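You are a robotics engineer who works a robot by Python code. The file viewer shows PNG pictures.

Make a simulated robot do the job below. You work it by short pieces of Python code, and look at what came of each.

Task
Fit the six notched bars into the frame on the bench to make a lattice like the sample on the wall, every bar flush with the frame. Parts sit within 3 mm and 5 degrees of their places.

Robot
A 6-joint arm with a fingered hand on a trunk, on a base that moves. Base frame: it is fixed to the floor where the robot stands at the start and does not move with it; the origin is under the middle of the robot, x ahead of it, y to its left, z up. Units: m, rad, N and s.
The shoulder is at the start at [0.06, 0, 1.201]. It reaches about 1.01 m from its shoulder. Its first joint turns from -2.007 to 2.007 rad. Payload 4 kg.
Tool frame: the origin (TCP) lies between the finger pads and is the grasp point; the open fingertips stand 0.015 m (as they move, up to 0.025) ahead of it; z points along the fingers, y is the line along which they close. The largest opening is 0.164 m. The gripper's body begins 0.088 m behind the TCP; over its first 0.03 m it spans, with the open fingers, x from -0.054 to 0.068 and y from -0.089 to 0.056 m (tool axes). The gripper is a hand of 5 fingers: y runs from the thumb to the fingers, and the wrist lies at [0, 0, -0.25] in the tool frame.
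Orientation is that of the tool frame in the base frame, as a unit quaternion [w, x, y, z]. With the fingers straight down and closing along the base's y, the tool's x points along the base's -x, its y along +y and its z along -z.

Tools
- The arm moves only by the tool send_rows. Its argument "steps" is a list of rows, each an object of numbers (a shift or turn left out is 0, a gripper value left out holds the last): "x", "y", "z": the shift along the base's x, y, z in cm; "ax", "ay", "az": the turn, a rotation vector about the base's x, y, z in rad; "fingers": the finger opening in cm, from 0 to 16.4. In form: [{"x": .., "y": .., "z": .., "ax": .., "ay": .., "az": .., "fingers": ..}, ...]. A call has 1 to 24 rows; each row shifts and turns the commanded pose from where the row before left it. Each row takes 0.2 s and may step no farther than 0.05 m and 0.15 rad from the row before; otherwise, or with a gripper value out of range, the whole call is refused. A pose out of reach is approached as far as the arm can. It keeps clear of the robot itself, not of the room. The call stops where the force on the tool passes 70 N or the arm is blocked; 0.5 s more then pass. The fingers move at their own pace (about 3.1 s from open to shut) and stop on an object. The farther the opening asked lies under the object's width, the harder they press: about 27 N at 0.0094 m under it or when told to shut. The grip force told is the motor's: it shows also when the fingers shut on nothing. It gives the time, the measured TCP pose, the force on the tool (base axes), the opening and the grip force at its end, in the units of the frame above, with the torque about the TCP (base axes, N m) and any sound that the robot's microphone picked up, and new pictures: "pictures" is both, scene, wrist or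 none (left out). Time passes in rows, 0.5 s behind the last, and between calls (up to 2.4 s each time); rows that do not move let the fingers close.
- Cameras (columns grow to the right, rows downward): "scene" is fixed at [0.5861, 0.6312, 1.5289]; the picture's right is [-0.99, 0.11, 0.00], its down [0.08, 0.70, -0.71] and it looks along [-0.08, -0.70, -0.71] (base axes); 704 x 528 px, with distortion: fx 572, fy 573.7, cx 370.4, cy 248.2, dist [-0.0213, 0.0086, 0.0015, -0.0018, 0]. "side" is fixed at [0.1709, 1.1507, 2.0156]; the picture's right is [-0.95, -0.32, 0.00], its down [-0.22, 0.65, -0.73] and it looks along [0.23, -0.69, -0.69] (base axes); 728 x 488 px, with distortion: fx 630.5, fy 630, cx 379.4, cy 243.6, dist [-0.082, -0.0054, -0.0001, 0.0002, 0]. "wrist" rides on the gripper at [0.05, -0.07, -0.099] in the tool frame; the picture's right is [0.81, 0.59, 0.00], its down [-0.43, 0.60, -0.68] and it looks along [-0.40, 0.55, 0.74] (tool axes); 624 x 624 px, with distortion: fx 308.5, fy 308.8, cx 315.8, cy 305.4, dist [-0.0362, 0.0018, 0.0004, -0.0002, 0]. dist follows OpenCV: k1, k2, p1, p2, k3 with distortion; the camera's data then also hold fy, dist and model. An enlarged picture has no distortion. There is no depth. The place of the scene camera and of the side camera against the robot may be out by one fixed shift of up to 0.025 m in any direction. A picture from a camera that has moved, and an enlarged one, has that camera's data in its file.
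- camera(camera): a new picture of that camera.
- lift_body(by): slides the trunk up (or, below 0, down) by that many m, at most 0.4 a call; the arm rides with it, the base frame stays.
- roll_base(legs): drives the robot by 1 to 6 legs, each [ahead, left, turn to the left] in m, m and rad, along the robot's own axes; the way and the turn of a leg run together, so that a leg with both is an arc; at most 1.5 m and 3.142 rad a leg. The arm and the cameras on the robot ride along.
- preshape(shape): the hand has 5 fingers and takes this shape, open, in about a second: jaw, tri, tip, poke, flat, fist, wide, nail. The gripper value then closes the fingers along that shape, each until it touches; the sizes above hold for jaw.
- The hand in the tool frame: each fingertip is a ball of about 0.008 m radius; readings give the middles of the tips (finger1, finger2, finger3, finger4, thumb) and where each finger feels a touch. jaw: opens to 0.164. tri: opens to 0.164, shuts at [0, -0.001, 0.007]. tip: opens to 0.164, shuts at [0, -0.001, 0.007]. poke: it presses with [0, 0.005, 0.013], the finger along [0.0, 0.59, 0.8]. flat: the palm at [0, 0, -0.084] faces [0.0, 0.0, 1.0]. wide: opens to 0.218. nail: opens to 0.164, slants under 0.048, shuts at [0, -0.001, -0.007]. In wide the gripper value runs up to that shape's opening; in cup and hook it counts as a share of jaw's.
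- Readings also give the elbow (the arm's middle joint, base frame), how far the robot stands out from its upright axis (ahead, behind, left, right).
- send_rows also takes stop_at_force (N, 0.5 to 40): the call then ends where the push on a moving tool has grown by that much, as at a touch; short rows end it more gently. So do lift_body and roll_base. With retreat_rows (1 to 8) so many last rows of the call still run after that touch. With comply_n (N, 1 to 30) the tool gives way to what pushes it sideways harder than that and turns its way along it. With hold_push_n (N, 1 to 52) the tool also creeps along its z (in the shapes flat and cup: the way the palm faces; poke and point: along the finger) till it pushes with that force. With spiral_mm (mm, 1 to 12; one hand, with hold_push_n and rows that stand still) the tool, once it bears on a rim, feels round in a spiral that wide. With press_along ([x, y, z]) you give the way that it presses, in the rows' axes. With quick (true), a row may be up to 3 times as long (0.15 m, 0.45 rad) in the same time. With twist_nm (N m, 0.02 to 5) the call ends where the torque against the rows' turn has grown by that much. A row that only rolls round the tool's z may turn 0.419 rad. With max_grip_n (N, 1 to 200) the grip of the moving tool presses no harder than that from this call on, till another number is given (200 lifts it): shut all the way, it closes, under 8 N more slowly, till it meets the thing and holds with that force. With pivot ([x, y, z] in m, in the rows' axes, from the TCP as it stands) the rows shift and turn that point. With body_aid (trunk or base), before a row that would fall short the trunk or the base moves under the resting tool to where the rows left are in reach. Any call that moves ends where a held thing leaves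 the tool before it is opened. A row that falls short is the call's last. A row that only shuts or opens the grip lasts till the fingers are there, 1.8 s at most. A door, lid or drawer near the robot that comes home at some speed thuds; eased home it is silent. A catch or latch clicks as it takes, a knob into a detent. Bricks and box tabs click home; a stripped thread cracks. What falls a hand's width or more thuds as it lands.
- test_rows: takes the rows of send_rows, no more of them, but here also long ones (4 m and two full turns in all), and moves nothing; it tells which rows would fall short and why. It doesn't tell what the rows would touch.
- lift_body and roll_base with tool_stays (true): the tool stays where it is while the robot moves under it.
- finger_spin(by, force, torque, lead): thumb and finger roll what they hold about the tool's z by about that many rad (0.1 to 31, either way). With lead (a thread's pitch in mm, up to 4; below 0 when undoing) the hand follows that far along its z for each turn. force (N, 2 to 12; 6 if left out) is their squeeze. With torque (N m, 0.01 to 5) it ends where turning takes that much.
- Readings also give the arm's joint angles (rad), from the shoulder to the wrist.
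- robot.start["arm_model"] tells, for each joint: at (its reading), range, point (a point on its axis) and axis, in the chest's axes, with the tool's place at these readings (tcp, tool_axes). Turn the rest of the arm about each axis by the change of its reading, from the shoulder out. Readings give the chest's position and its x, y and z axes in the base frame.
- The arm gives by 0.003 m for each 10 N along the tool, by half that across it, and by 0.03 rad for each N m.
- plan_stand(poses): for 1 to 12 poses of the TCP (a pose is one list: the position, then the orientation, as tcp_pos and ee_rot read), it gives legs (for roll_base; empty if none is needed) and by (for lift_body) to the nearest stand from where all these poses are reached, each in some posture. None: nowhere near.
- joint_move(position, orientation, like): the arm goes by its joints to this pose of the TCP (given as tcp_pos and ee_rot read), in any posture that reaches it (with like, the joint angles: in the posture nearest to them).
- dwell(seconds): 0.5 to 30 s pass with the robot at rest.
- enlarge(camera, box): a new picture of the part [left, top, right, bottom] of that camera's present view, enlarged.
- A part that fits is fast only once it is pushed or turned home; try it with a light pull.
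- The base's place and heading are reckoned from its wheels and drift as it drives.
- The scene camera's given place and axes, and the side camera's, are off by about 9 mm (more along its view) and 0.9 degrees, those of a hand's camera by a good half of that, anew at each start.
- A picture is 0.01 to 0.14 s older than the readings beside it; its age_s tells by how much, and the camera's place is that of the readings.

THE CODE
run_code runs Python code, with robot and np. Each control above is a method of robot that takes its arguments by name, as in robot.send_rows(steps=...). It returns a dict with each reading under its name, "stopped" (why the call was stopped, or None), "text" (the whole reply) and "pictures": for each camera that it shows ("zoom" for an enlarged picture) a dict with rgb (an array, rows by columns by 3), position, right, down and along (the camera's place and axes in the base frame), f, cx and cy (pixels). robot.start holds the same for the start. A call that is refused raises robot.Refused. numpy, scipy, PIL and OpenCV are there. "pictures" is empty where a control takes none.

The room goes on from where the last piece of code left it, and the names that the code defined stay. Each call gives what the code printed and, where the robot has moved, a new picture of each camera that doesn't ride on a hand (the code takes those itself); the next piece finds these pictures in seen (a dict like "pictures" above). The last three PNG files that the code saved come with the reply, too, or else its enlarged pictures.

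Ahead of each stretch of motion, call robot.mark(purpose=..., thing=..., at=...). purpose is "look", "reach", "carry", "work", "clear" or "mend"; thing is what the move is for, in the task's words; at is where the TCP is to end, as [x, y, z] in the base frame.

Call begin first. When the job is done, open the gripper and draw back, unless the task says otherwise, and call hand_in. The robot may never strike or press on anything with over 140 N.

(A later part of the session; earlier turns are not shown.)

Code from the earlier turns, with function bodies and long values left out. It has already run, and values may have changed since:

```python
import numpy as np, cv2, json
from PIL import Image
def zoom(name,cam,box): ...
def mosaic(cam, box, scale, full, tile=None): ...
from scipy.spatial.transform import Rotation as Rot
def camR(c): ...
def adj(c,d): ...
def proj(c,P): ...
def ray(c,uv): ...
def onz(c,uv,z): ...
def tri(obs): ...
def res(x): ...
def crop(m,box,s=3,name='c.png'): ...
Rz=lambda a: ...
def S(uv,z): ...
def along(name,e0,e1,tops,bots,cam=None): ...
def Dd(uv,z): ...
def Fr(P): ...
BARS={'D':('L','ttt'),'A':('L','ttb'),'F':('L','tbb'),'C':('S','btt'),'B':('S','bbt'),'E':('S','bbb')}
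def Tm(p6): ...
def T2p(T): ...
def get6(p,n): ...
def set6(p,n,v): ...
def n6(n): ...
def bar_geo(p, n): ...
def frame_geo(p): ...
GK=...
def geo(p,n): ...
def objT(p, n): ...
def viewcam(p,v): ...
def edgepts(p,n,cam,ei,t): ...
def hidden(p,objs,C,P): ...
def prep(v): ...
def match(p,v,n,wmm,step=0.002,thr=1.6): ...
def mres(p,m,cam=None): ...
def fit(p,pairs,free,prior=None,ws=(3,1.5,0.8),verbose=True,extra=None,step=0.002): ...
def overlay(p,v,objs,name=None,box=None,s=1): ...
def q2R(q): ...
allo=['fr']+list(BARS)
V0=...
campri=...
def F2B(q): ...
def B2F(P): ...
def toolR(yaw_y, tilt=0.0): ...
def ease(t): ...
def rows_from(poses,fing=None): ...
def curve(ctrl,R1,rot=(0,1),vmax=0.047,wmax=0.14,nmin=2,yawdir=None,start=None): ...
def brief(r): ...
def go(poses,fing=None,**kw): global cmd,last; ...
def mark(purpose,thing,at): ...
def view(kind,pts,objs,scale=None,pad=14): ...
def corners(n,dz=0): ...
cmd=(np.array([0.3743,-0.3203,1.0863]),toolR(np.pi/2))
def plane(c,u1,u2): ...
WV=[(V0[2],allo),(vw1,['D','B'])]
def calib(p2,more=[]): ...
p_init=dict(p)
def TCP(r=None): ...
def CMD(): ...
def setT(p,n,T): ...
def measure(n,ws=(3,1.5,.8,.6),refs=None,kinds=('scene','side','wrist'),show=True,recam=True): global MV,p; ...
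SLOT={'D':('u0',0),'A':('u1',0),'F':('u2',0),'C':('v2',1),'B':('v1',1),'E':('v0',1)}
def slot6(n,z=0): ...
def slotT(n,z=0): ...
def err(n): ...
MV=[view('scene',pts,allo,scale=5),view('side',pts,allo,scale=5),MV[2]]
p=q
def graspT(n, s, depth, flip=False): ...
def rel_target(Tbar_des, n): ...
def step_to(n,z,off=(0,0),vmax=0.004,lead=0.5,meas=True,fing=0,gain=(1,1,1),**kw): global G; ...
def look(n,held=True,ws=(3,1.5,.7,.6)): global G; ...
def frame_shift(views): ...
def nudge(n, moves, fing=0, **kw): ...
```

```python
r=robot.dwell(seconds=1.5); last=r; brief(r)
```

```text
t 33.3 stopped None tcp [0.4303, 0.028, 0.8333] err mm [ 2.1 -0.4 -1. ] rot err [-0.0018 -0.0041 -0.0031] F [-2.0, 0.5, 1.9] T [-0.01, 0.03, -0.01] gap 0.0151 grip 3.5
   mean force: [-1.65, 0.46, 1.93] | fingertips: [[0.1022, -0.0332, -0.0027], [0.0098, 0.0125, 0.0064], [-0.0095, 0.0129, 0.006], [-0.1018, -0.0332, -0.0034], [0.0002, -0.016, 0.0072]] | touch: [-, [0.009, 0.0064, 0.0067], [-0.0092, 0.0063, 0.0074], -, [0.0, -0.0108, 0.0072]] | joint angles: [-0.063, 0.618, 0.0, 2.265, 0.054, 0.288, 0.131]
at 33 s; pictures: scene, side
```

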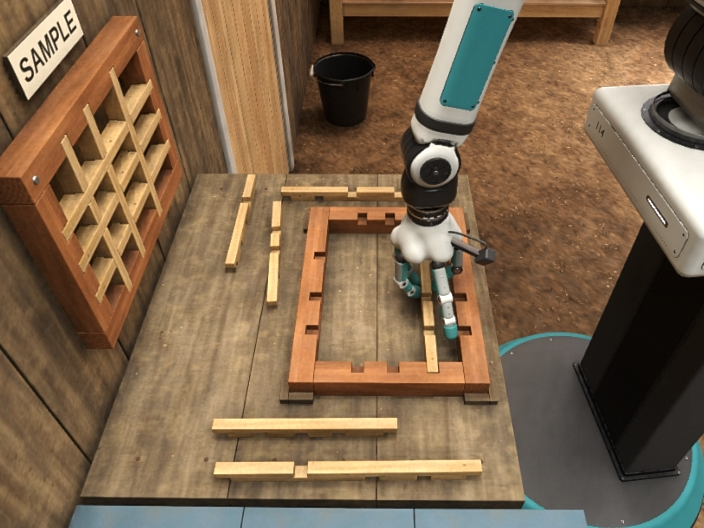

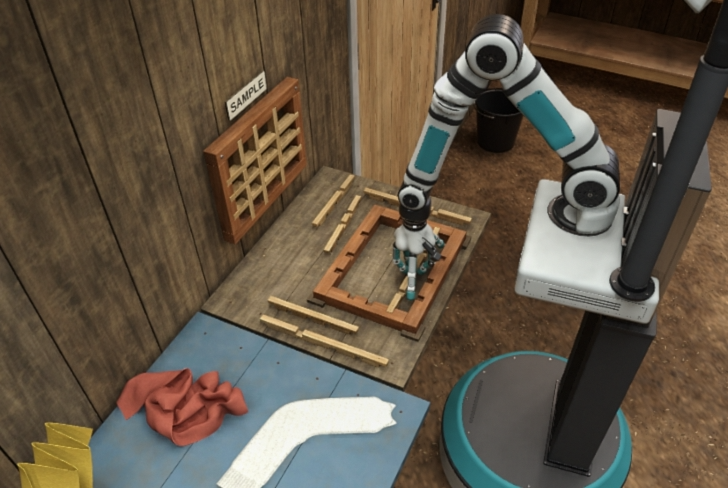

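```python
WV.append((MV[2],['fr','C']))
def recal():
    global p,p_init
    q=dict(p)
    for n in BARS: set6(q,n,get6(p_init,n))
    pri=dict(campri)
    for v,_ in WV: pri.update({a:(0,0.0006 if i<3 else .002) for i,a in enumerate(n6(v['id']))})
    pri.update({'fr.rx':(0,.0005),'fr.ry':(0,.0005),'fr.z':(0.836,0.0003)})
    free=GK+[n+'.'+a for n in BARS for a in ('x','y','z','rz')]+n6('cscene')+n6('cside')+n6('cw')+n6('fr')+[a for v,_ in WV for a in n6(v['id'])]
    q,sd=fit(q,[(v,n) for v in V0[:2] for n in allo]+[(v,n) for v,o in WV for n in o],free,pri,ws=(1,0.7,0.7),verbose=False)
    for n in ['fr','cw']+[v['id'] for v,_ in WV]: print(n,np.round(get6(q,n)*1000,1))
    new=dict(q)
    for n in moved: set6(new,n,get6(p,n))
    p_init=q;p=new
moved=['D','B']
recal(); print({a:round(float(p[a])*1000,2) for a in GK})
def graspT(n,s,depth,flip=False,pitch=0.0):
    # pitch>0 raises the tool's +x side
    sg=-1 if flip else 1
    T=np.eye(4);T[:3,:3]=np.diag([sg,-sg,-1.])@Rot.from_rotvec([0,pitch,0]).as_matrix();T[:3,3]=np.array([s,0,-depth])-T[:3,:3]@[0,-0.0020,0.0062]
    return objT(p,n)@T
Tg=graspT('C',0.018,0.008,flip=True,pitch=np.radians(-3))
for q_ in ([.111,-.037,-.0105],[-.111,-.037,-.0105],[0,-.023,.006],[.0135,.0186,.006],[-.0135,.0186,.006]): print(B2F((Tg@np.r_[q_,1])[:3]))
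print(np.array(last['tcp_pos'])-cmd[0])
```

```text
fr [ 487.6   23.1  835.9   -0.3    0.1 -115.5]
cw [-1.1 -1.3 -3.3  2.3  7.5 -1.7]
w0 [ 0.1 -0.1 -0.7 -0.6  0.8 -0.6]
wr1 [ 0.5 -0.2  0.7 -0.9 -0.9  0. ]
wr3 [-0.2 -0.  -0.1 -0.4  0.7  0.4]
wr32 [-0.4  0.3  0.4  1.5  0.   0. ]
{'Uo': 139.8, 'Vo': 185.04, 'Ui': 105.38, 'Vi': 150.4, 'pl': 18.4, 'pw': 17.28, 'pd': 12.07, 'Ll': 168.4, 'Ls': 123.39, 'sh': 18.39, 'bw': 16.49, 'bh': 24.1, 'nw': 16.33, 'u0': -62.03, 'u1': -6.01, 'u2': 44.05, 'v0': -60.09, 'v1': 30.05, 'v2': 95.12}
[ 0.1524 -0.002  -0.0087]
[ 0.1725 -0.2228  0.0029]
[ 0.1765 -0.112  -0.0193]
[ 0.2167 -0.0948 -0.0201]
[ 0.2191 -0.1216 -0.0186]
[ 0.0021 -0.0004 -0.001 ]
at 33 s; pictures: none, as the robot has not moved
```

```python
def hop(Tg,h=0.06,h2=None,vmax=0.045,rot=(0.15,0.8),yawdir=None):
    Pc=cmd[0];P1=Tg[:3,3];h2=h if h2 is None else h2
    return curve([Pc+[0,0,h*0.7],Pc+[0,0,h*1.2],P1+[0,0,h2*1.3],P1+[0,0,h2*0.9],P1+[0,0,h2*0.5],P1],Tg[:3,:3],rot=rot,vmax=vmax,yawdir=yawdir)
def showpath(path,G=None,L=0.123):
    for P,R in path:
        T=np.eye(4);T[:3,:3]=R;T[:3,3]=P
        if G is None: print(np.round(B2F(P)*1000,1))
        else: print(np.round(B2F((T@G@[-L,0,-.024,1])[:3])*1000,1),np.round(B2F((T@G@[L,0,-.024,1])[:3])*1000,1))
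def fine(path,dz=0.012):
    return path
def lift_travel_lower(Tg,up,down,arc=0.02,vmax=0.045,vz=0.012,yawdir=None,wmax=0.14,blend=0.5):
    # straight up by 'up', an arc across, straight down by 'down'; the three overlap a little so that the motion flows
    Pc,Rc=cmd;P1=Tg[:3,3];A=Pc+[0,0,up];B=P1+[0,0,down]
    mid=curve([(A+B)/2+[0,0,2*arc],B],Tg[:3,:3],vmax=vmax,wmax=wmax,yawdir=yawdir,start=(A,Rc),rot=(0.0,0.92))
    nu=int(np.ceil(up/vz))+1;nd=int(np.ceil(down/vz))+2;ou=1;od=1
    N=nu-ou+len(mid)+nd-od;out=[]
    for i in range(1,N+1):
        j=i-(nu-ou)-1;P,R=(A,Rc) if j<0 else mid[min(j,len(mid)-1)]
        P=P-[0,0,up*(1-ease(i/nu))]-[0,0,down*ease((i-(N-nd))/nd)]
        out.append((P,R))
    return out
Tg[:3,3]-=[0.001,0,-0.0003]
path=lift_travel_lower(Tg,0.028,0.036,arc=0.012)
showpath(path)
mark('clear','long bar with three top notches',cmd[0]+[0,0,0.028])
r=go([cmd],3.0)
mark('reach','short bar with two top notches',Tg[:3,3])
r=go(path,3.0)
def prelook(n,refs):
    global p
    v=view('wrist',None,allo,scale=2);q=dict(p);ids=n6(v['id']);set6(q,v['id'],np.zeros(6))
    q,sd=fit(q,[(v,o) for o in [n]+refs],ids,{a:(0,0.003 if i<3 else .006) for i,a in enumerate(ids)},ws=(3,1.5,.7))
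    p=q;d=get6(p,v['id']);print('wrist dev',np.round(d*1000,1))
    T=TCP();c=v['cam']['position'];Rd=Rot.from_rotvec(d[3:]).as_matrix();T[:3,3]=c+d[:3]+Rd@(T[:3,3]-c);T[:3,:3]=Rd@T[:3,:3]
    for t in last['fingertips']: print(np.round((np.linalg.inv(objT(p,n))@T@np.r_[t,1])[:3]*1000,1),end=' ')
    print();Image.fromarray(overlay(p,v,[n]+refs,s=0.6)).save('w.png');return v,T
v,Tv=prelook('C',['fr','B'])
```

```text
[-59.6  -1.6   2.5]
[-59.6  -1.6  12.4]
[-59.6  -1.6  22.3]
[-52.1  -4.7  27.6]
[-29.4 -14.2  30.9]
[  7.8 -29.8  34.7]
[ 48.9 -47.1  36.6]
[ 90.1 -64.3  36.1]
[131.1 -81.5  33.1]
[168.3 -97.1  28.3]
[ 190.9 -106.5   24.4]
[ 198.4 -109.7   19.5]
[ 198.4 -109.7   10.5]
[ 198.4 -109.7   -0.6]
[ 198.4 -109.7   -9.6]
[ 198.4 -109.7  -13.1]
t 34.8 stopped None tcp [0.4306, 0.028, 0.8329] err mm [ 2.4 -0.4 -1.4] rot err [-0.0018 -0.0041 -0.0031] F [0.1, -0.9, 0.1] T [0.03, 0.0, 0.01] gap 0.0307 grip 0.0
   mean force: [-0.39, 0.37, 0.42] | fingertips: [[0.109, -0.0356, -0.0071], [0.0134, 0.0193, 0.0074], [-0.0144, 0.0188, 0.0071], [-0.1093, -0.0347, -0.0069], [0.0004, -0.0237, 0.0059]] | joint angles: [-0.063, 0.62, 0.0, 2.265, 0.054, 0.284, 0.131] | joints allow a turn about the tool's z of: [2.793, -3.142]
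t 38.5 stopped None tcp [0.674, -0.11, 0.8228] err mm [ 2.  -1.3 -0.1] rot err [ 0.0002 -0.0052 -0.009 ] F [0.5, -0.6, 0.4] T [0.01, -0.03, -0.01] gap 0.0306 grip 0.1
   fingertips: [[0.1134, -0.0365, -0.0109], [0.0134, 0.0193, 0.0074], [-0.0144, 0.0188, 0.0071], [-0.1121, -0.0372, -0.0097], [0.0004, -0.0237, 0.0059]] | joint angles: [0.157, 1.025, 0.0, 1.393, -0.08, 0.714, -0.065] | joints allow a turn about the tool's z of: [2.967, -2.967]
wr33/C 132/150 0.06mm | wr33/fr 51/54 0.06mm | wr33/B 104/118 0.11mm
wrist dev [-2.2 -0.4  0.3  0.6 -5.7  1.4]
[-94.8 -34.2   3.8] [ 6.4 20.9 -8.8] [34.1 20.2 -7.1] [130.4 -36.8  14.1] [ 19.  -22.2  -7.1]
at 38 s; pictures: scene, side, w.png
```

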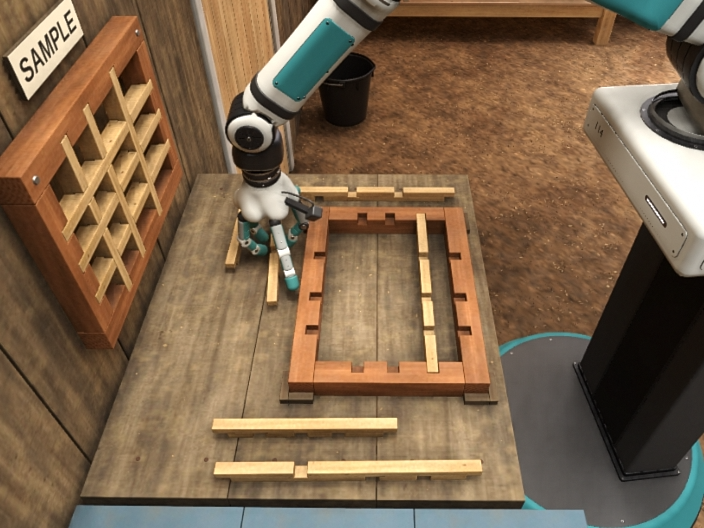

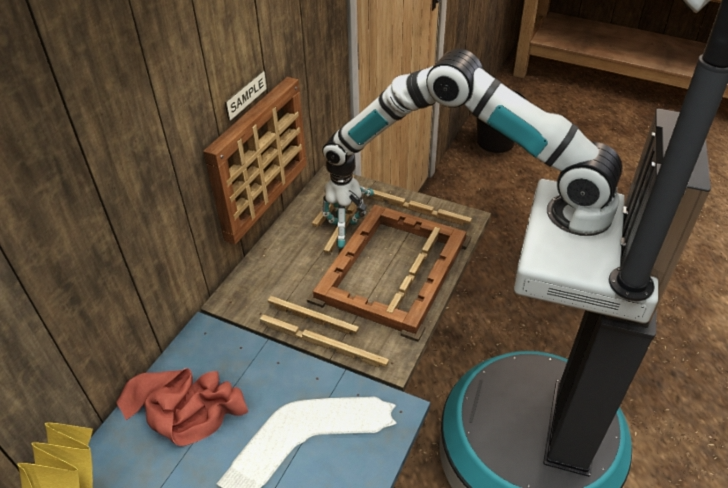

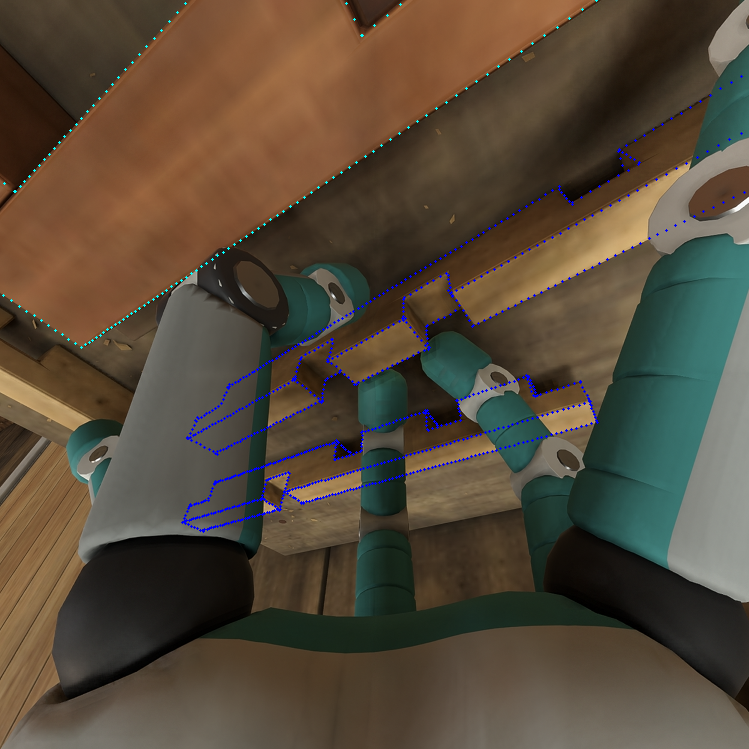

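```python
WV.append((v,['fr','C']))
G=np.linalg.inv(TCP())@objT(p,'C')
r=go([cmd],0,max_grip_n=7)
look('C')
mark('carry','short bar with two top notches',(slotT('C')@np.linalg.inv(G))[:3,3])
r=go(curve([cmd[0]+[0,0,0.045]],cmd[1],vmax=0.012),0)
if not r['stopped']: look('C',ws=(8,4,2,1,.6))
```

```text
t 40.0 stopped None tcp [0.6736, -0.1093, 0.8222] err mm [ 1.6 -0.6 -0.7] rot err [ 0.0002 -0.0052 -0.009 ] F [-0.2, 0.1, -0.1] T [0.01, 0.03, 0.0] gap 0.0136 grip 6.7
   mean force: [0.13, -0.06, 0.29] | fingertips: [[0.104, -0.0336, -0.0038], [0.0077, 0.0119, 0.007], [-0.0076, 0.0116, 0.006], [-0.1028, -0.0331, -0.0018], [0.0001, -0.0146, 0.0071]] | touch: [-, [0.0081, 0.0062, 0.0066], [-0.008, 0.0066, 0.0059], -, [0.0001, -0.0096, 0.0059]] | joint angles: [0.157, 1.025, 0.0, 1.395, -0.08, 0.712, -0.063] | joints allow a turn about the tool's z of: [2.967, -2.967]
sc34/C 85/91 0.13mm | si35/C 101/108 0.11mm | wr36/C 90/115 0.04mm | wr36/fr 54/59 0.07mm | wr36/A 19/25 0.16mm | wr36/B 84/105 0.11mm
C pose mm/mrad [  195.46   -91.72   -11.12    25.22    -0.23 -1478.1 ] sd [ 0.18  0.26  0.29 11.29  2.36  1.7 ]
wrist dev [-2.2 -0.1  0.5  0.1 -4.7  0.7]
C ends (along,across,height) mm [307.73 -63.95 -11.14] [  83.79 -309.68  -11.08] roll 0.025
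G [ 0.0185 -0.0031 -0.0036] [ 0.01    0.0518 -0.0205]
t 41.6 stopped None tcp [0.6726, -0.1096, 0.8678] err mm [ 0.6 -0.9 -0.1] rot err [ 0.0002 -0.0052 -0.009 ] F [0.6, 0.8, -1.3] T [0.02, 0.0, -0.05] gap 0.0135 grip 7.0
   fingertips: [[0.0889, -0.0298, 0.0048], [0.0075, 0.0101, 0.0076], [-0.0084, 0.0108, 0.006], [-0.0914, -0.0308, 0.0034], [0.0002, -0.016, 0.0075]] | touch: [-, [0.0084, 0.0061, 0.007], [-0.0083, 0.0061, 0.0072], -, [-0.0007, -0.0095, 0.0071]] | joint angles: [0.155, 0.932, 0.0, 1.433, -0.077, 0.766, -0.068] | joints allow a turn about the tool's z of: [2.967, -2.793]
sc37/C 77/92 0.16mm | si38/C 112/131 0.11mm | wr39/C 104/117 0.07mm | wr39/fr 67/74 0.03mm | wr39/A 43/48 0.08mm | wr39/B 83/90 0.06mm
C pose mm/mrad [  194.09   -91.23    34.47    49.53    -1.89 -1490.67] sd [0.18 0.28 0.31 8.82 2.41 1.7 ]
wrist dev [-1.4  0.  -0.   2.9  0.2  1.4]
C ends (along,across,height) mm [308.21 -63.33  34.25] [  81.16 -309.32   34.72] roll 0.05
G [ 0.0195 -0.0034 -0.0037] [-0.0038  0.0501 -0.0442]
at 42 s; pictures: scene, side, o1.png
```

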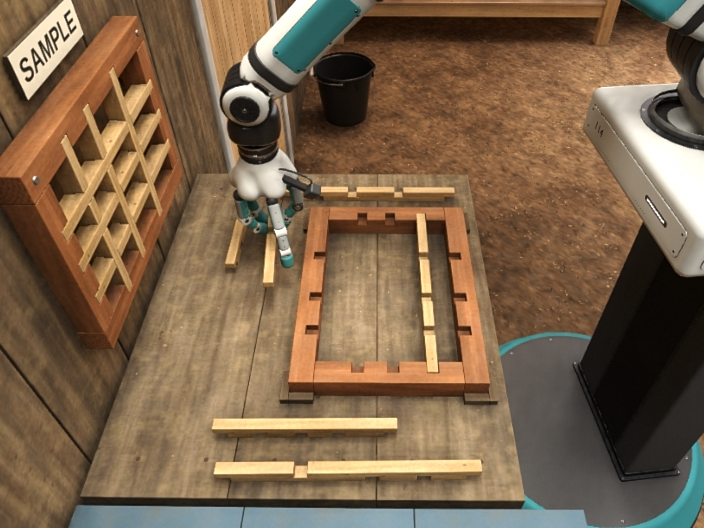

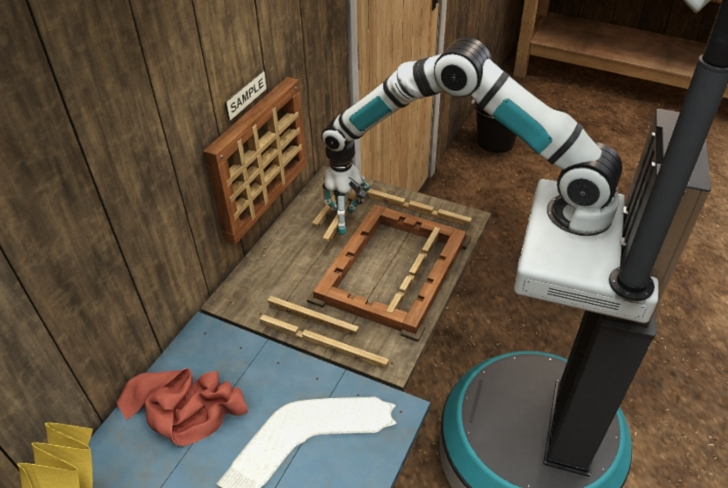

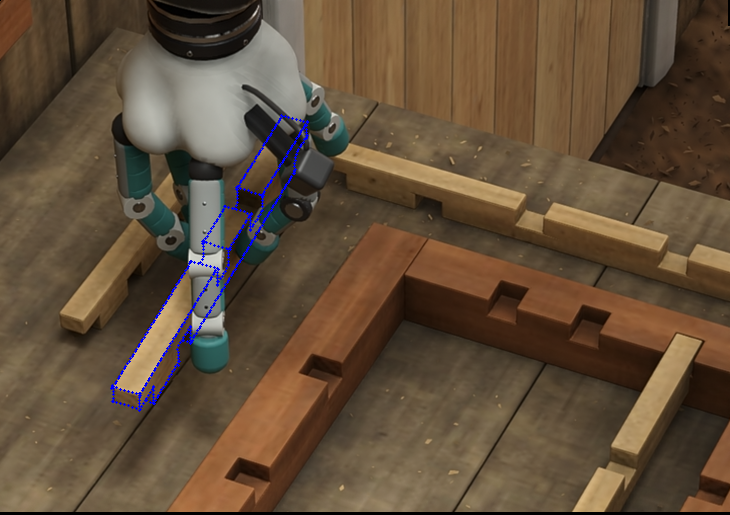

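```python
def carry_to(n,z=0.031,arc=0.012,vmax=0.035,wmax=0.12,yawdir=None,show=True):
    Tt=slotT(n,z)@np.linalg.inv(G);Pc=cmd[0];P1=Tt[:3,3]
    path=curve([Pc*0.85+P1*0.15+[0,0,arc*1.3],P1*0.9+Pc*0.1+[0,0,arc*1.5],P1],Tt[:3,:3],vmax=vmax,wmax=wmax,rot=(0,0.95),yawdir=yawdir)
    if show: showpath(path,G,p['Ll'] if SLOT[n][1]==0 else p['Ls'])
    return path
path=carry_to('C')
r=go(path,0)
if not r['stopped']: look('C',ws=(6,3,1.5,.7,.6))
```

```text
[179.4  33.8  11. ] [ 205.7 -211.5   11.6]
[167.5  37.7  12.6] [ 206.8 -205.9   13.5]
[147.8  43.4  14.4] [ 208.6 -195.8   15.7]
[122.   50.2  16.2] [ 209.5 -180.6   17.9]
[93.8 58.7 17.8] [ 207.2 -160.5   19.9]
[64.7 67.6 19. ] [ 202.4 -137.2   21.3]
[36.7 75.  19.7] [ 196.9 -112.7   22.1]
[ 9.9 81.  20. ] [190.5 -87.1  22.4]
[-15.5  85.8  19.9] [183.2 -60.5  22.3]
[-39.4  89.5  19.5] [174.8 -33.2  21.6]
[-61.6  92.2  18.7] [165.2  -5.1  20.5]
[-82.   94.2  17.3] [154.4  23.5  18.7]
[-98.8  93.6  15.3] [144.2  50.4  16.3]
[-110.5   92.2   13.1] [135.5  72.   13.5]
[-118.    92.2   10.5] [128.7  86.4  10.7]
[-122.1   93.7    8.1] [124.7  93.6   8.1]
[-123.4   95.1    7. ] [123.4  95.1   7. ]
t 45.3 stopped None tcp [0.5187, 0.1176, 0.8627] err mm [ 0.3 -1.  -1.4] rot err [ 0.0051 -0.005  -0.0011] F [-0.1, -0.6, -0.6] T [0.0, 0.0, 0.01] gap 0.0129 grip 7.1
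   fingertips: [[0.0889, -0.0298, 0.0048], [0.0094, 0.01, 0.0076], [-0.0091, 0.012, 0.0071], [-0.0892, -0.0291, 0.0044], [0.0002, -0.016, 0.0075]] | touch: [-, [0.0089, 0.0051, 0.0066], [-0.0094, 0.0059, 0.0075], -, [-0.0007, -0.0104, 0.0077]] | joint angles: [-0.279, 0.654, 0.0, 2.018, -0.133, 0.436, -1.058] | joints allow a turn about the tool's z of: [4.014, -1.92]
sc40/C 159/191 0.10mm | si41/C 194/224 0.18mm | wr42/C 92/116 0.14mm | wr42/fr 138/153 0.05mm | wr42/D 53/58 0.07mm | wr42/F 49/53 0.12mm | wr42/E 132/157 0.13mm
C pose mm/mrad [  2.81  96.8   29.45 -27.86  -7.52   6.47] sd [0.12 0.12 0.14 7.31 2.02 1.54]
wrist dev [ 0.1 -0.4  0.8  0.8  2.8  0.4]
C ends (along,across,height) mm [ 2.91  0.53 28.53] [ 2.9   2.15 30.39] roll -0.028
G [ 0.0171 -0.0007 -0.0036] [ 0.0054  0.0466 -0.0111]
at 45 s; pictures: scene, side, o1.png
```

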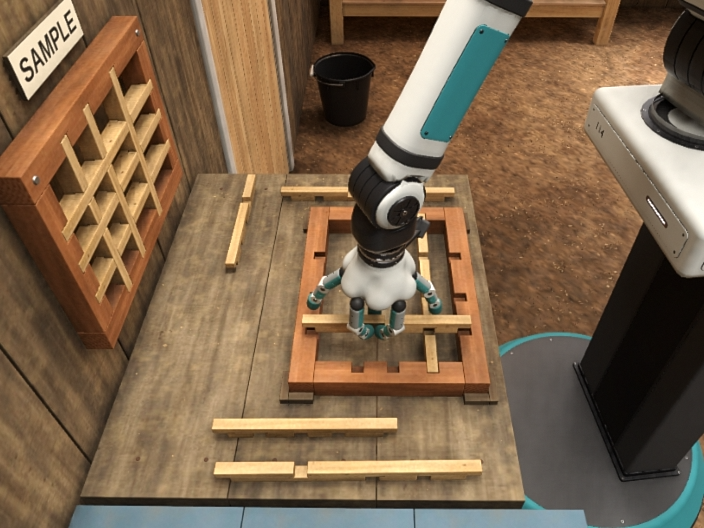

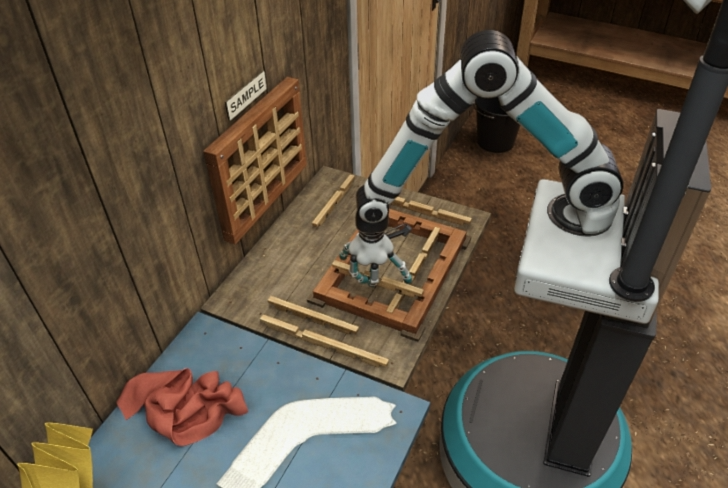

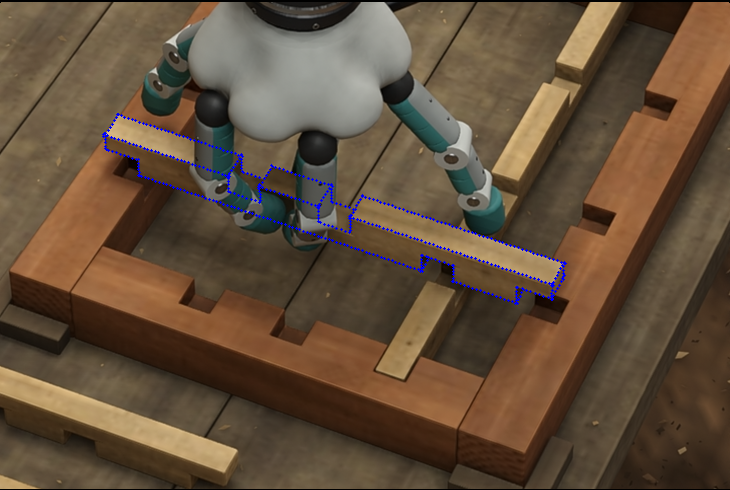

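```python
def tips_f():
    for t in last['fingertips']: print(np.round(B2F((TCP()@np.r_[t,1])[:3])*1000,1),end=' ')
    print()
r=step_to('C',0.0265,gain=(0.4,0.8,0.8),vmax=0.001,lead=0.7,max_grip_n=3.5); tips_f()
```

```text
step mm [-3.01 -1.4  -3.05] rot [ 0.0117  0.0047 -0.0052]
t 46.8 stopped None tcp [0.5173, 0.1162, 0.8594] err mm [ 1.9 -1.  -1.6] rot err [ 0.004  -0.0025 -0.0038] F [0.2, 0.6, -0.7] T [0.01, -0.06, 0.01] gap 0.0117 grip 4.0
   fingertips: [[0.0995, -0.0325, 0.0001], [0.0086, 0.0116, 0.0062], [-0.0091, 0.012, 0.0071], [-0.0983, -0.0324, 0.0002], [0.0002, -0.016, 0.0075]] | touch: [-, [0.0098, 0.0066, 0.008], [-0.0087, 0.0062, 0.0066], -, [0.0004, -0.0099, 0.0067]] | joint angles: [-0.272, 0.66, 0.0, 2.021, -0.105, 0.429, -1.082] | joints allow a turn about the tool's z of: [4.014, -1.92]
sc43/C 175/197 0.09mm | si44/C 195/228 0.16mm | wr45/C 109/131 0.10mm | wr45/fr 138/151 0.06mm | wr45/D 51/61 0.11mm | wr45/F 49/52 0.12mm | wr45/E 143/169 0.10mm
C pose mm/mrad [ -0.38  96.28  25.45 -20.29  -3.88   3.44] sd [0.1  0.11 0.13 6.86 1.81 1.39]
wrist dev [-0.1  0.9  0.7 -0.1  1.9  0.1]
C ends (along,across,height) mm [-0.34  0.49 24.98] [-0.34  1.35 25.93] roll -0.02
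G [ 0.0191  0.0002 -0.0029] [ 0.0103  0.0417 -0.0092]
[-80.8  64.   19.8] [ 10.6 107.3  16.6] [ 28.3 107.6  16.5] [116.8  62.9  28.7] [18.8 79.7 16.5]
at 47 s; pictures: scene, side, o1.png
```

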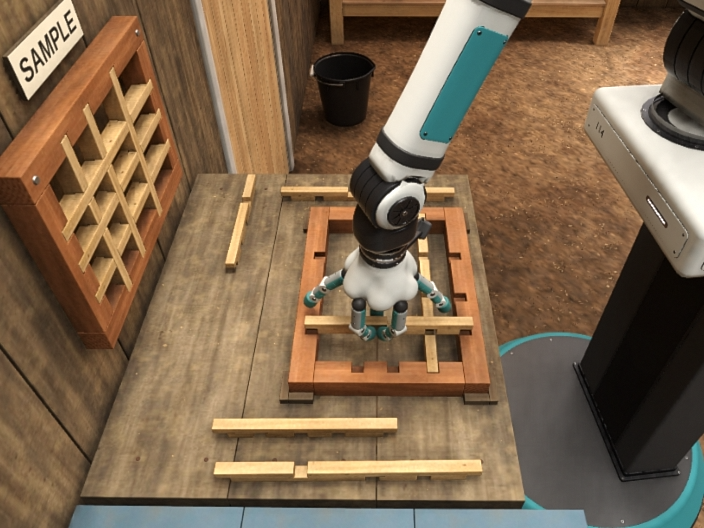

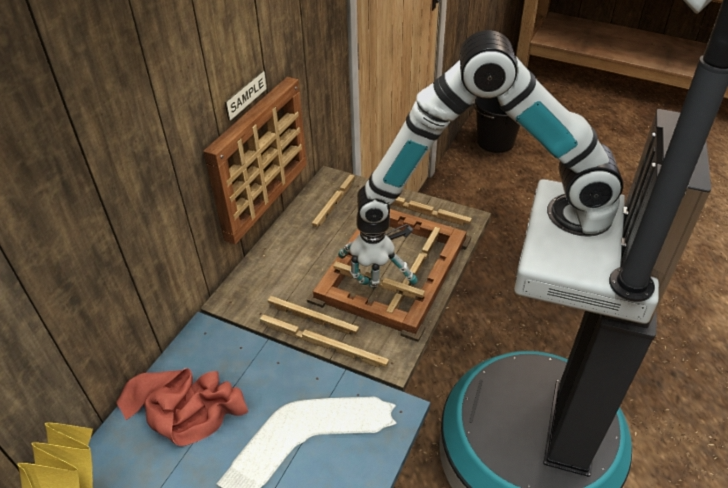

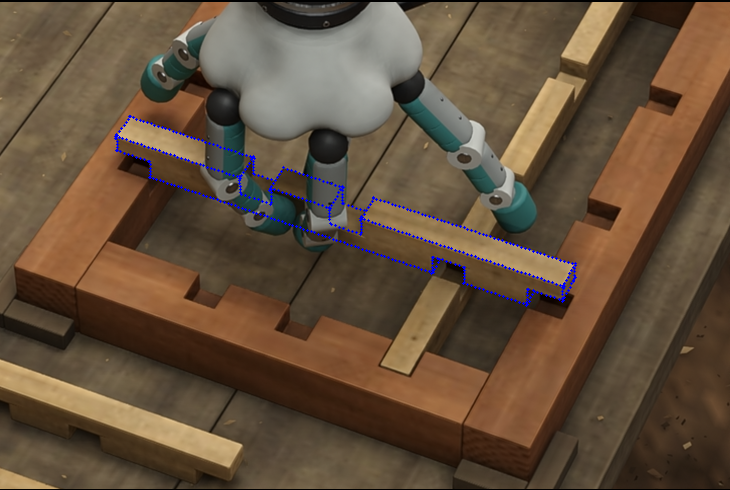

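```python
r=step_to('C',0.0145,gain=(0.5,0.7,0.8),vmax=0.004,lead=0.5); tips_f()
```

```text
step mm [  0.24  -1.23 -11.01] rot [ 0.0104  0.0015 -0.0028]
t 48.1 stopped None tcp [0.5181, 0.1145, 0.8489] err mm [ 2.4 -1.5 -1.1] rot err [ 0.0015 -0.0045 -0.0009] F [0.4, 1.4, 0.3] T [0.06, 0.0, 0.0] gap 0.0117 grip 3.6
   fingertips: [[0.0995, -0.0325, 0.0001], [0.0092, 0.0123, 0.0081], [-0.0093, 0.0128, 0.0067], [-0.0987, -0.0319, 0.0], [0.0002, -0.016, 0.0075]] | touch: [-, [0.009, 0.006, 0.0081], [-0.0096, 0.0069, 0.0065], -, [0.0002, -0.01, 0.0078]] | joint angles: [-0.262, 0.686, 0.0, 2.016, -0.091, 0.405, -1.105] | joints allow a turn about the tool's z of: [4.014, -1.92]
sc46/C 158/186 0.06mm | si47/C 170/201 0.12mm | wr48/C 107/125 0.11mm | wr48/fr 123/133 0.06mm | wr48/D 49/54 0.07mm | wr48/F 47/51 0.08mm | wr48/E 131/161 0.12mm
C pose mm/mrad [ 0.72 94.47 14.15 -8.33 -8.08  2.62] sd [0.12 0.12 0.13 7.13 1.94 1.49]
wrist dev [-0.2  0.1  0.9  1.2  2.1 -2.1]
C ends (along,across,height) mm [ 0.83 -1.08 13.16] [ 0.82 -0.43 15.15] roll -0.008
G [ 0.019  0.    -0.002] [ 0.0091  0.0372 -0.0131]
[-79.8  62.4   9.1] [ 11.1 106.5   4.2] [ 29.5 106.9   6.5] [118.2  61.8  18.1] [19.8 78.1  5.8]
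at 48 s; pictures: scene, side, o1.png
```

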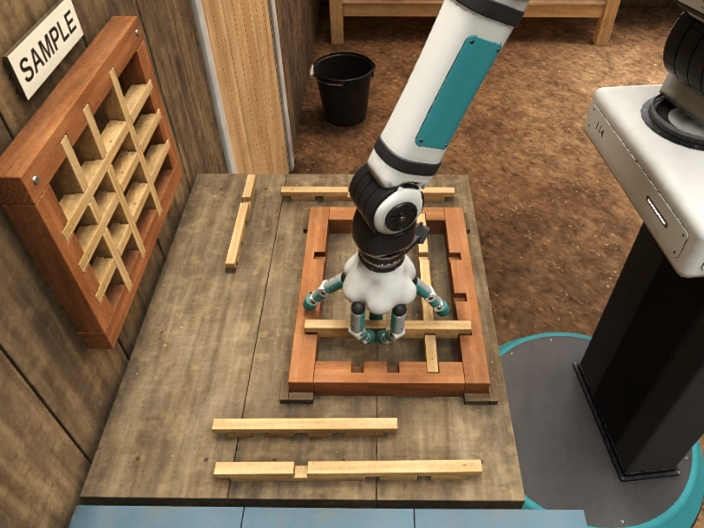

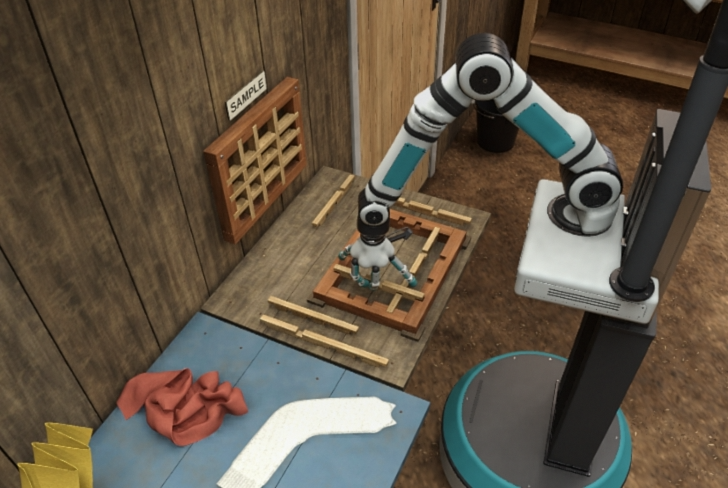

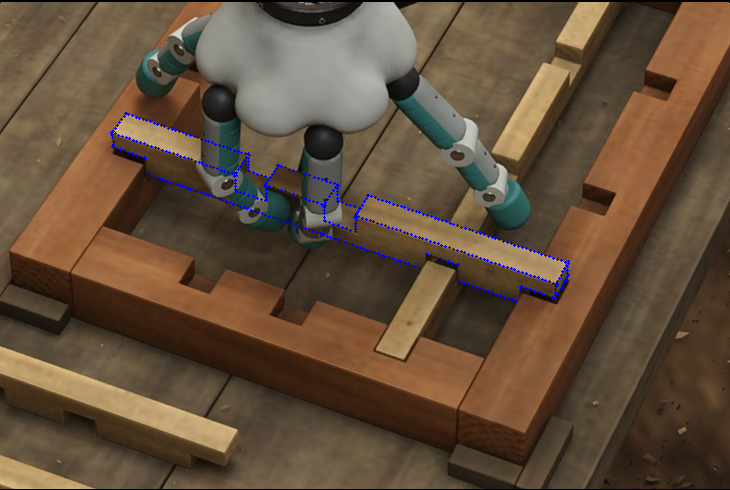

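```python
r=nudge('C',[(-0.5,0.4,0,-.001),(-0.7,0.6,-0.3,-.002),(-0.7,0.6,-1.5,-.002),(-0.7,0.6,-3.5,-.002),(-0.7,0.6,-6,-.002),(-0.7,0.6,-8.3,-.002)],stop_at_force=4)
look('C',ws=(5,3,1.5,.7)); tips_f()
```

```text
t 49.8 stopped stopped in row 6: the force on the tool changed by as much as was asked; the commanded pose now lies on the row's line, as far along as the tool got tcp [0.5171, 0.1169, 0.8457] err mm [0. 0. 0.] rot err [0. 0. 0.] F [0.6, 0.8, -0.2] T [0.0, -0.03, 0.01] gap 0.0118 grip 3.5
   fingertips: [[0.0995, -0.0325, 0.0001], [0.0091, 0.0115, 0.0063], [-0.0093, 0.0128, 0.0067], [-0.0987, -0.0319, 0.0], [0.0002, -0.016, 0.0075]] | touch: [-, [0.0092, 0.0063, 0.0075], [-0.0102, 0.0064, 0.0073], -, [0.0, -0.0102, 0.0068]] | joint angles: [-0.269, 0.693, 0.0, 2.016, -0.093, 0.4, -1.096] | joints allow a turn about the tool's z of: [4.014, -1.92] | stopped in row 6: the force on the tool changed by as much as was asked; the commanded pose now lies on the row's line, as far along as the tool got
sc49/C 152/172 0.08mm | si50/C 169/202 0.14mm | wr51/C 95/116 0.08mm | wr51/fr 123/128 0.06mm | wr51/D 39/39 0.05mm | wr51/F 48/51 0.08mm | wr51/E 122/159 0.11mm
C pose mm/mrad [-0.87 95.87 12.5  -6.3  -0.73 19.75] sd [0.13 0.14 0.17 7.04 2.07 1.6 ]
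wrist dev [ 0.6  0.7 -0.1 -0.5 -0.3  0.5]
C ends (along,across,height) mm [-0.84 -1.77 12.41] [-0.89  3.11 12.59] roll -0.006
G [ 0.0192 -0.0009 -0.0036] [ 0.0261  0.0441 -0.0159]
[-81.1  64.7   5.9] [  9.8 108.    2.8] [ 28.2 109.1   3.3] [116.9  64.1  14.9] [18.5 80.4  2.6]
at 50 s; pictures: scene, side, o1.png
```

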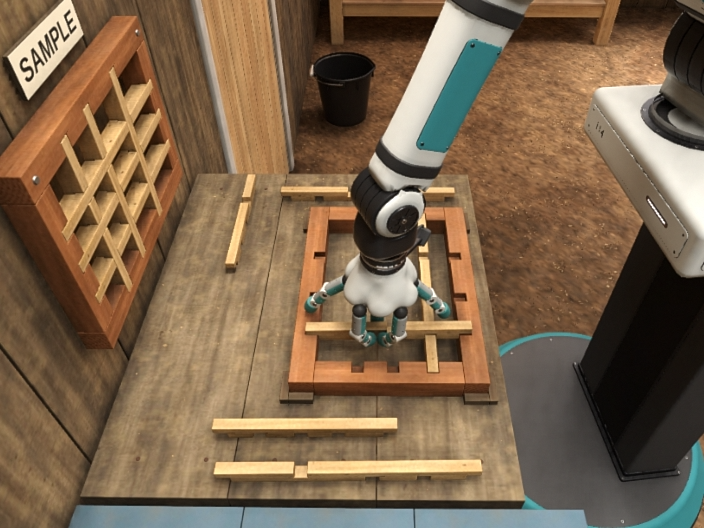

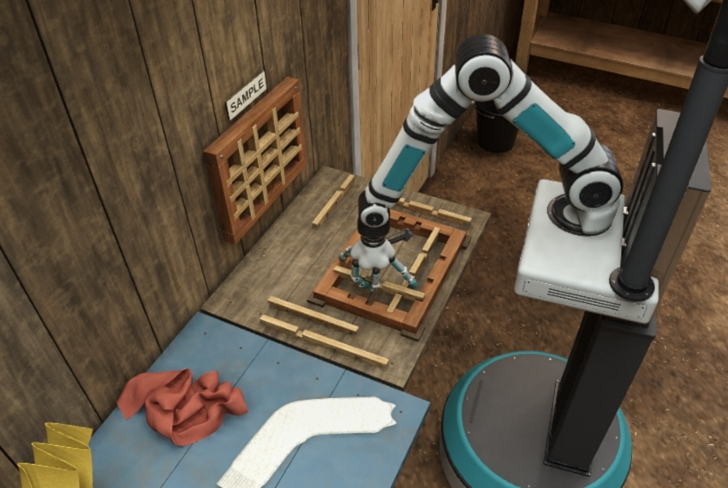

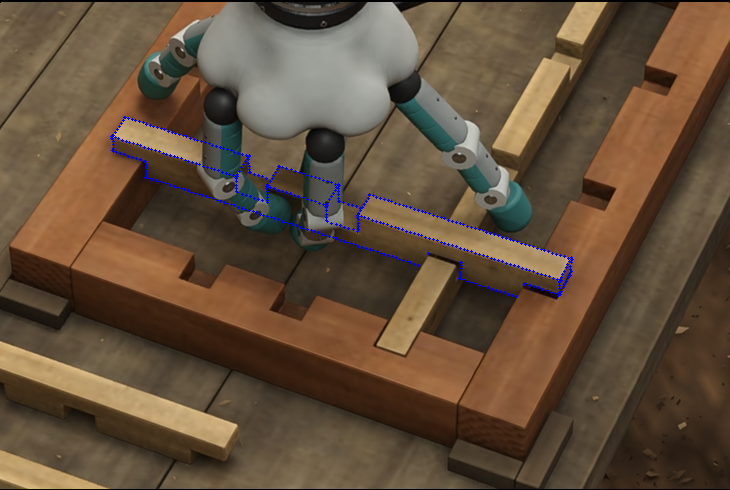

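```python
def resync():
    global cmd
    cmd=(np.array(last['tcp_pos']),q2R(last['ee_rot']))
mark('work','short bar with two top notches',(slotT('C')@np.linalg.inv(G))[:3,3])
r=nudge('C',[(0.3,-0.5,0,-.002),(0.6,-1.1,0,-.004),(0.8,-1.7,0,-.006),(0.8,-2.3,0,-.008),(0.8,-2.8,0,-.01),(0.8,-3.2,0,-.012)],hold_push_n=2); resync()
look('C',ws=(5,3,1.5,.7)); tips_f()
```

```text
t 51.3 stopped None tcp [0.5153, 0.1136, 0.8453] err mm [-2.2 -0.  -0.4] rot err [ 0.0084  0.0012 -0.0039] F [1.1, 0.9, 0.1] T [-0.01, -0.02, 0.02] gap 0.0123 grip 3.8
   fingertips: [[0.0995, -0.0325, 0.0001], [0.0091, 0.0115, 0.0063], [-0.0105, 0.0126, 0.007], [-0.0988, -0.0321, -0.0002], [0.0001, -0.0146, 0.0064]] | touch: [-, [0.009, 0.006, 0.007], [-0.0101, 0.0074, 0.0068], -, [0.0004, -0.0097, 0.007]] | joint angles: [-0.258, 0.695, 0.0, 2.019, -0.075, 0.393, -1.105] | joints allow a turn about the tool's z of: [4.014, -1.92]
sc52/C 161/176 0.08mm | si53/C 178/203 0.16mm | wr54/C 103/119 0.08mm | wr54/fr 128/138 0.04mm | wr54/D 41/44 0.05mm | wr54/F 44/47 0.08mm | wr54/E 118/149 0.12mm
C pose mm/mrad [-0.31 92.86 11.52 -6.59 12.81 18.22] sd [0.12 0.11 0.13 6.77 1.93 1.5 ]
wrist dev [ 0.6  0.7 -0.1  0.5  0.8 -0.1]
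C ends (along,across,height) mm [-0.43 -4.59 13.11] [-0.49 -0.1   9.95] roll -0.007
G [ 0.0173 -0.0006 -0.0029] [ 0.0409  0.0553 -0.008 ]
[-83.   62.8   5.4] [  8.6 104.7   2.6] [ 28.2 105.3   2.7] [115.1  58.8  14.3] [17.  78.4  3.2]
at 51 s; pictures: scene, side, o1.png
```

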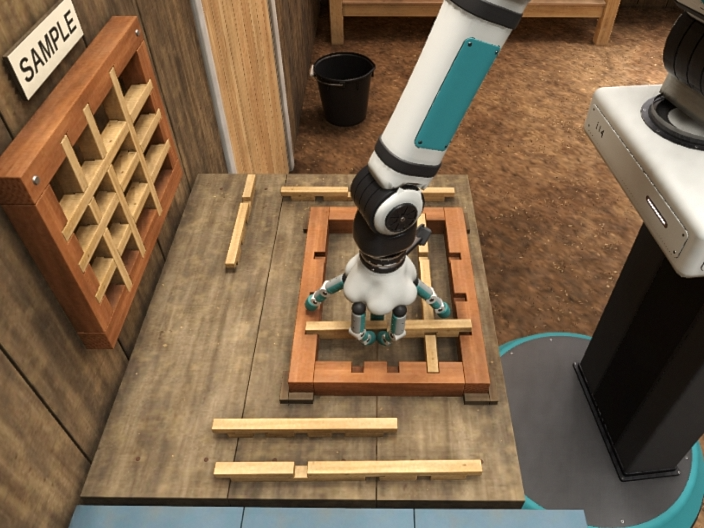

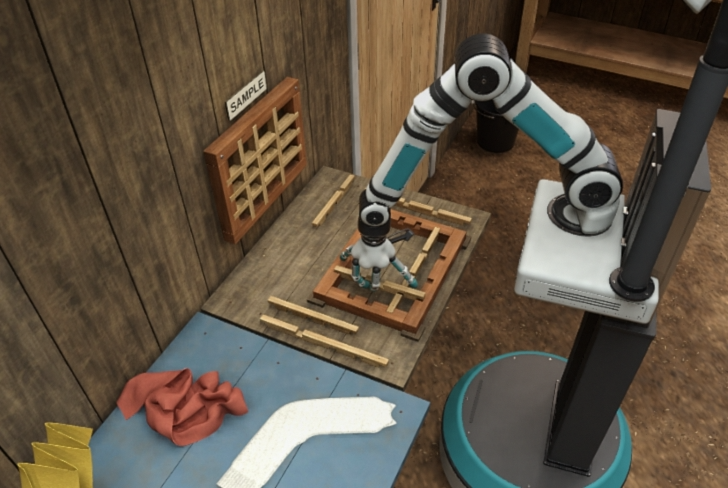

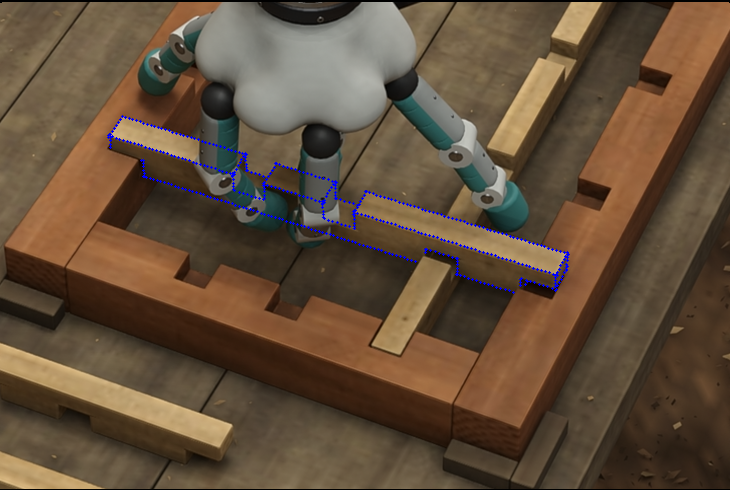

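```python
r=nudge('C',[(0.2,0.6,0),(0.4,1.2,0),(0.6,1.7,0),(0.7,2.1,0),(0.7,2.4,0),(0.7,2.7,0),(0.7,2.9,0),(0.7,2.9,0)],hold_push_n=3); resync()
look('C',ws=(5,3,1.5,.7)); tips_f()
```

```text
t 53.3 stopped None tcp [0.5163, 0.1147, 0.838] err mm [-0.  -1.7 -7.3] rot err [-0.002   0.0001 -0.002 ] F [-0.3, -1.8, -0.2] T [-0.03, -0.08, 0.02] gap 0.0126 grip 4.1
   fingertips: [[0.1002, -0.0321, -0.0009], [0.0091, 0.0115, 0.0063], [-0.009, 0.0127, 0.0073], [-0.1004, -0.0332, -0.0009], [0.0002, -0.0163, 0.0067]] | touch: [-, [0.0087, 0.0059, 0.0067], [-0.0102, 0.0052, 0.0072], [-0.0998, -0.0323, 0.0072], [0.0003, -0.0092, 0.0061]] | joint angles: [-0.264, 0.712, 0.0, 2.009, -0.082, 0.386, -1.093] | joints allow a turn about the tool's z of: [4.014, -1.92]
sc55/C 137/151 0.08mm | si56/C 144/161 0.15mm | wr57/C 100/122 0.09mm | wr57/fr 118/130 0.05mm | wr57/D 50/55 0.03mm | wr57/F 45/50 0.10mm | wr57/E 116/147 0.14mm
C pose mm/mrad [ -0.18  95.33   4.49  -1.36 -26.26   0.18] sd [0.14 0.11 0.13 6.76 2.   1.53]
wrist dev [ 0.8  0.6  0.6 -0.6  2.7  0.5]
C ends (along,across,height) mm [0.17 0.16 1.25] [0.09 0.21 7.73] roll -0.001
G [ 0.0181  0.0006 -0.0032] [ 0.0246  0.0166 -0.0145]
[-82.9  64.6  -0.9] [  9.5 105.9  -4.8] [ 27.6 106.6  -5. ] [117.4  58.7   7.8] [17.7 77.9 -4.4]
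at 53 s; pictures: scene, side, o1.png
```

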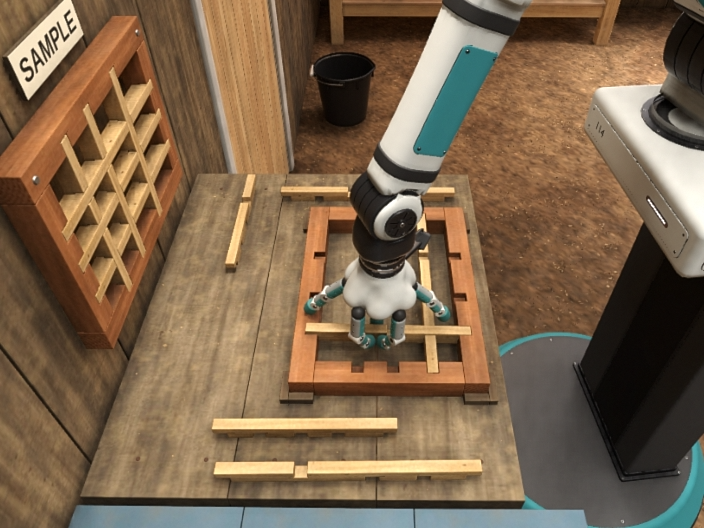

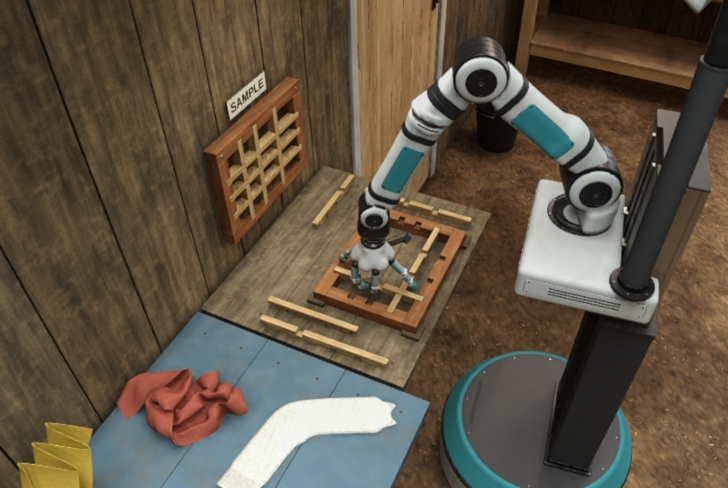

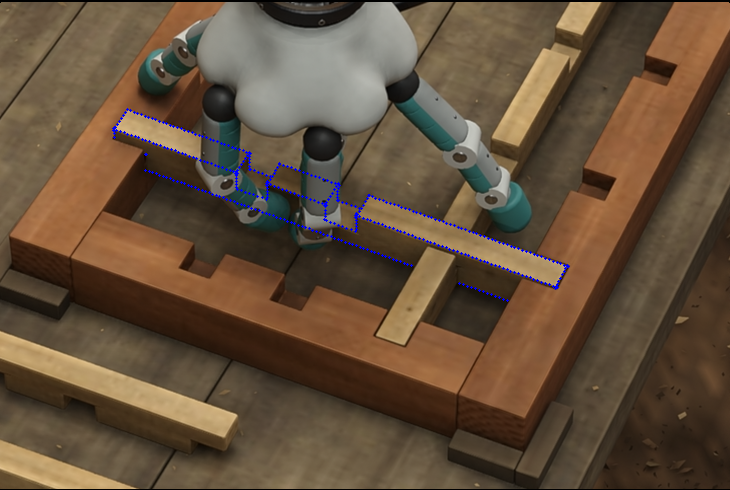

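```python
Tg=graspT('A',-0.020,0.0095); Tg[:3,3]+=[0,0,0.0005]
path=lift_travel_lower(Tg,0.028,0.038,arc=0.012,yawdir=-1,wmax=0.147)
print(len(path)); print(robot.test_rows(steps=rows_from(path[:24],3.0))['text'])
mark('clear','short bar with two top notches',cmd[0]+[0,0,0.028])
r=go([cmd],2.9)
set6(p,'C',slot6('C',0.0004)); moved.append('C')
T=measure('C',ws=(4,2,1,.6),show=False); err('C')
Image.fromarray(overlay(p,MV[1],['C'])).save('o1.png')
showpath(path)
```

```text
37
every row is in reach
fingertips at the last pose, as now bent (base frame): [[0.567, -0.104, 0.867], [0.495, -0.175, 0.86], [0.478, -0.181, 0.861], [0.377, -0.167, 0.869], [0.477, -0.151, 0.86]]
t 55.0 stopped None tcp [0.5185, 0.1157, 0.8377] err mm [ 2.2  1.  -0.3] rot err [ 0.002  -0.0001  0.002 ] F [0.4, 0.0, 0.2] T [0.0, -0.02, 0.01] gap 0.029 grip 0.1
   mean force: [-0.7, -0.22, 0.43] | fingertips: [[0.111, -0.0358, -0.0088], [0.0144, 0.0185, 0.0057], [-0.0142, 0.0175, 0.0074], [-0.1115, -0.0358, -0.0101], [0.0, -0.0228, 0.0073]] | joint angles: [-0.262, 0.714, 0.0, 2.007, -0.079, 0.386, -1.098] | joints allow a turn about the tool's z of: [4.014, -1.92]
sc58/C 133/140 0.05mm | si59/C 140/158 0.11mm | wr60/C 133/157 0.07mm | wr60/fr 112/121 0.05mm | wr60/D 56/64 0.04mm | wr60/F 49/52 0.09mm | wr60/E 122/146 0.12mm
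C pose mm/mrad [ 0.19 95.36  0.32 -6.47 -0.35  0.12] sd [0.13 0.11 0.14 6.24 1.66 1.24]
wrist dev [1.5 0.5 0.2 0.7 1.5 1.1]
C ends (along,across,height) mm [0.2  0.14 0.28] [0.2  0.17 0.37] roll -0.006
[18.  94.3  6.2]
[18.  94.3 16.1]
[18.  94.3 26. ]
[18.  93.3 30.2]
[18.  90.4 30.6]
[17.9 85.5 31.1]
[17.9 78.6 31.9]
[17.8 69.8 32.8]
[17.8 59.  33.8]
[17.7 46.2 34.9]
[17.6 31.5 36. ]
[17.5 14.9 37.1]
[17.4 -2.2 38. ]
[ 17.3 -19.3  38.6]
[ 17.2 -36.5  39. ]
[ 17.1 -53.6  39.1]
[ 17.  -70.8  39. ]
[ 16.8 -87.9  38.7]
[  16.7 -105.    38.2]
[  16.6 -122.1   37.4]
[  16.5 -139.2   36.3]
[  16.4 -156.3   35.1]
[  16.3 -173.4   33.6]
[  16.2 -190.    32. ]
[  16.1 -204.7   30.3]
[  16.  -217.4   28.7]
[  16.  -228.1   27.3]
[  15.9 -236.9   26.1]
[  15.9 -243.7   25.1]
[  15.9 -248.6   24.3]
[  15.8 -251.5   23.9]
[  15.8 -252.5   21.2]
[  15.8 -252.5   14.2]
[  15.8 -252.5    4.7]
[  15.8 -252.5   -4.8]
[  15.8 -252.5  -11.7]
[  15.8 -252.5  -14.3]
at 55 s; pictures: scene, side, o1.png
```

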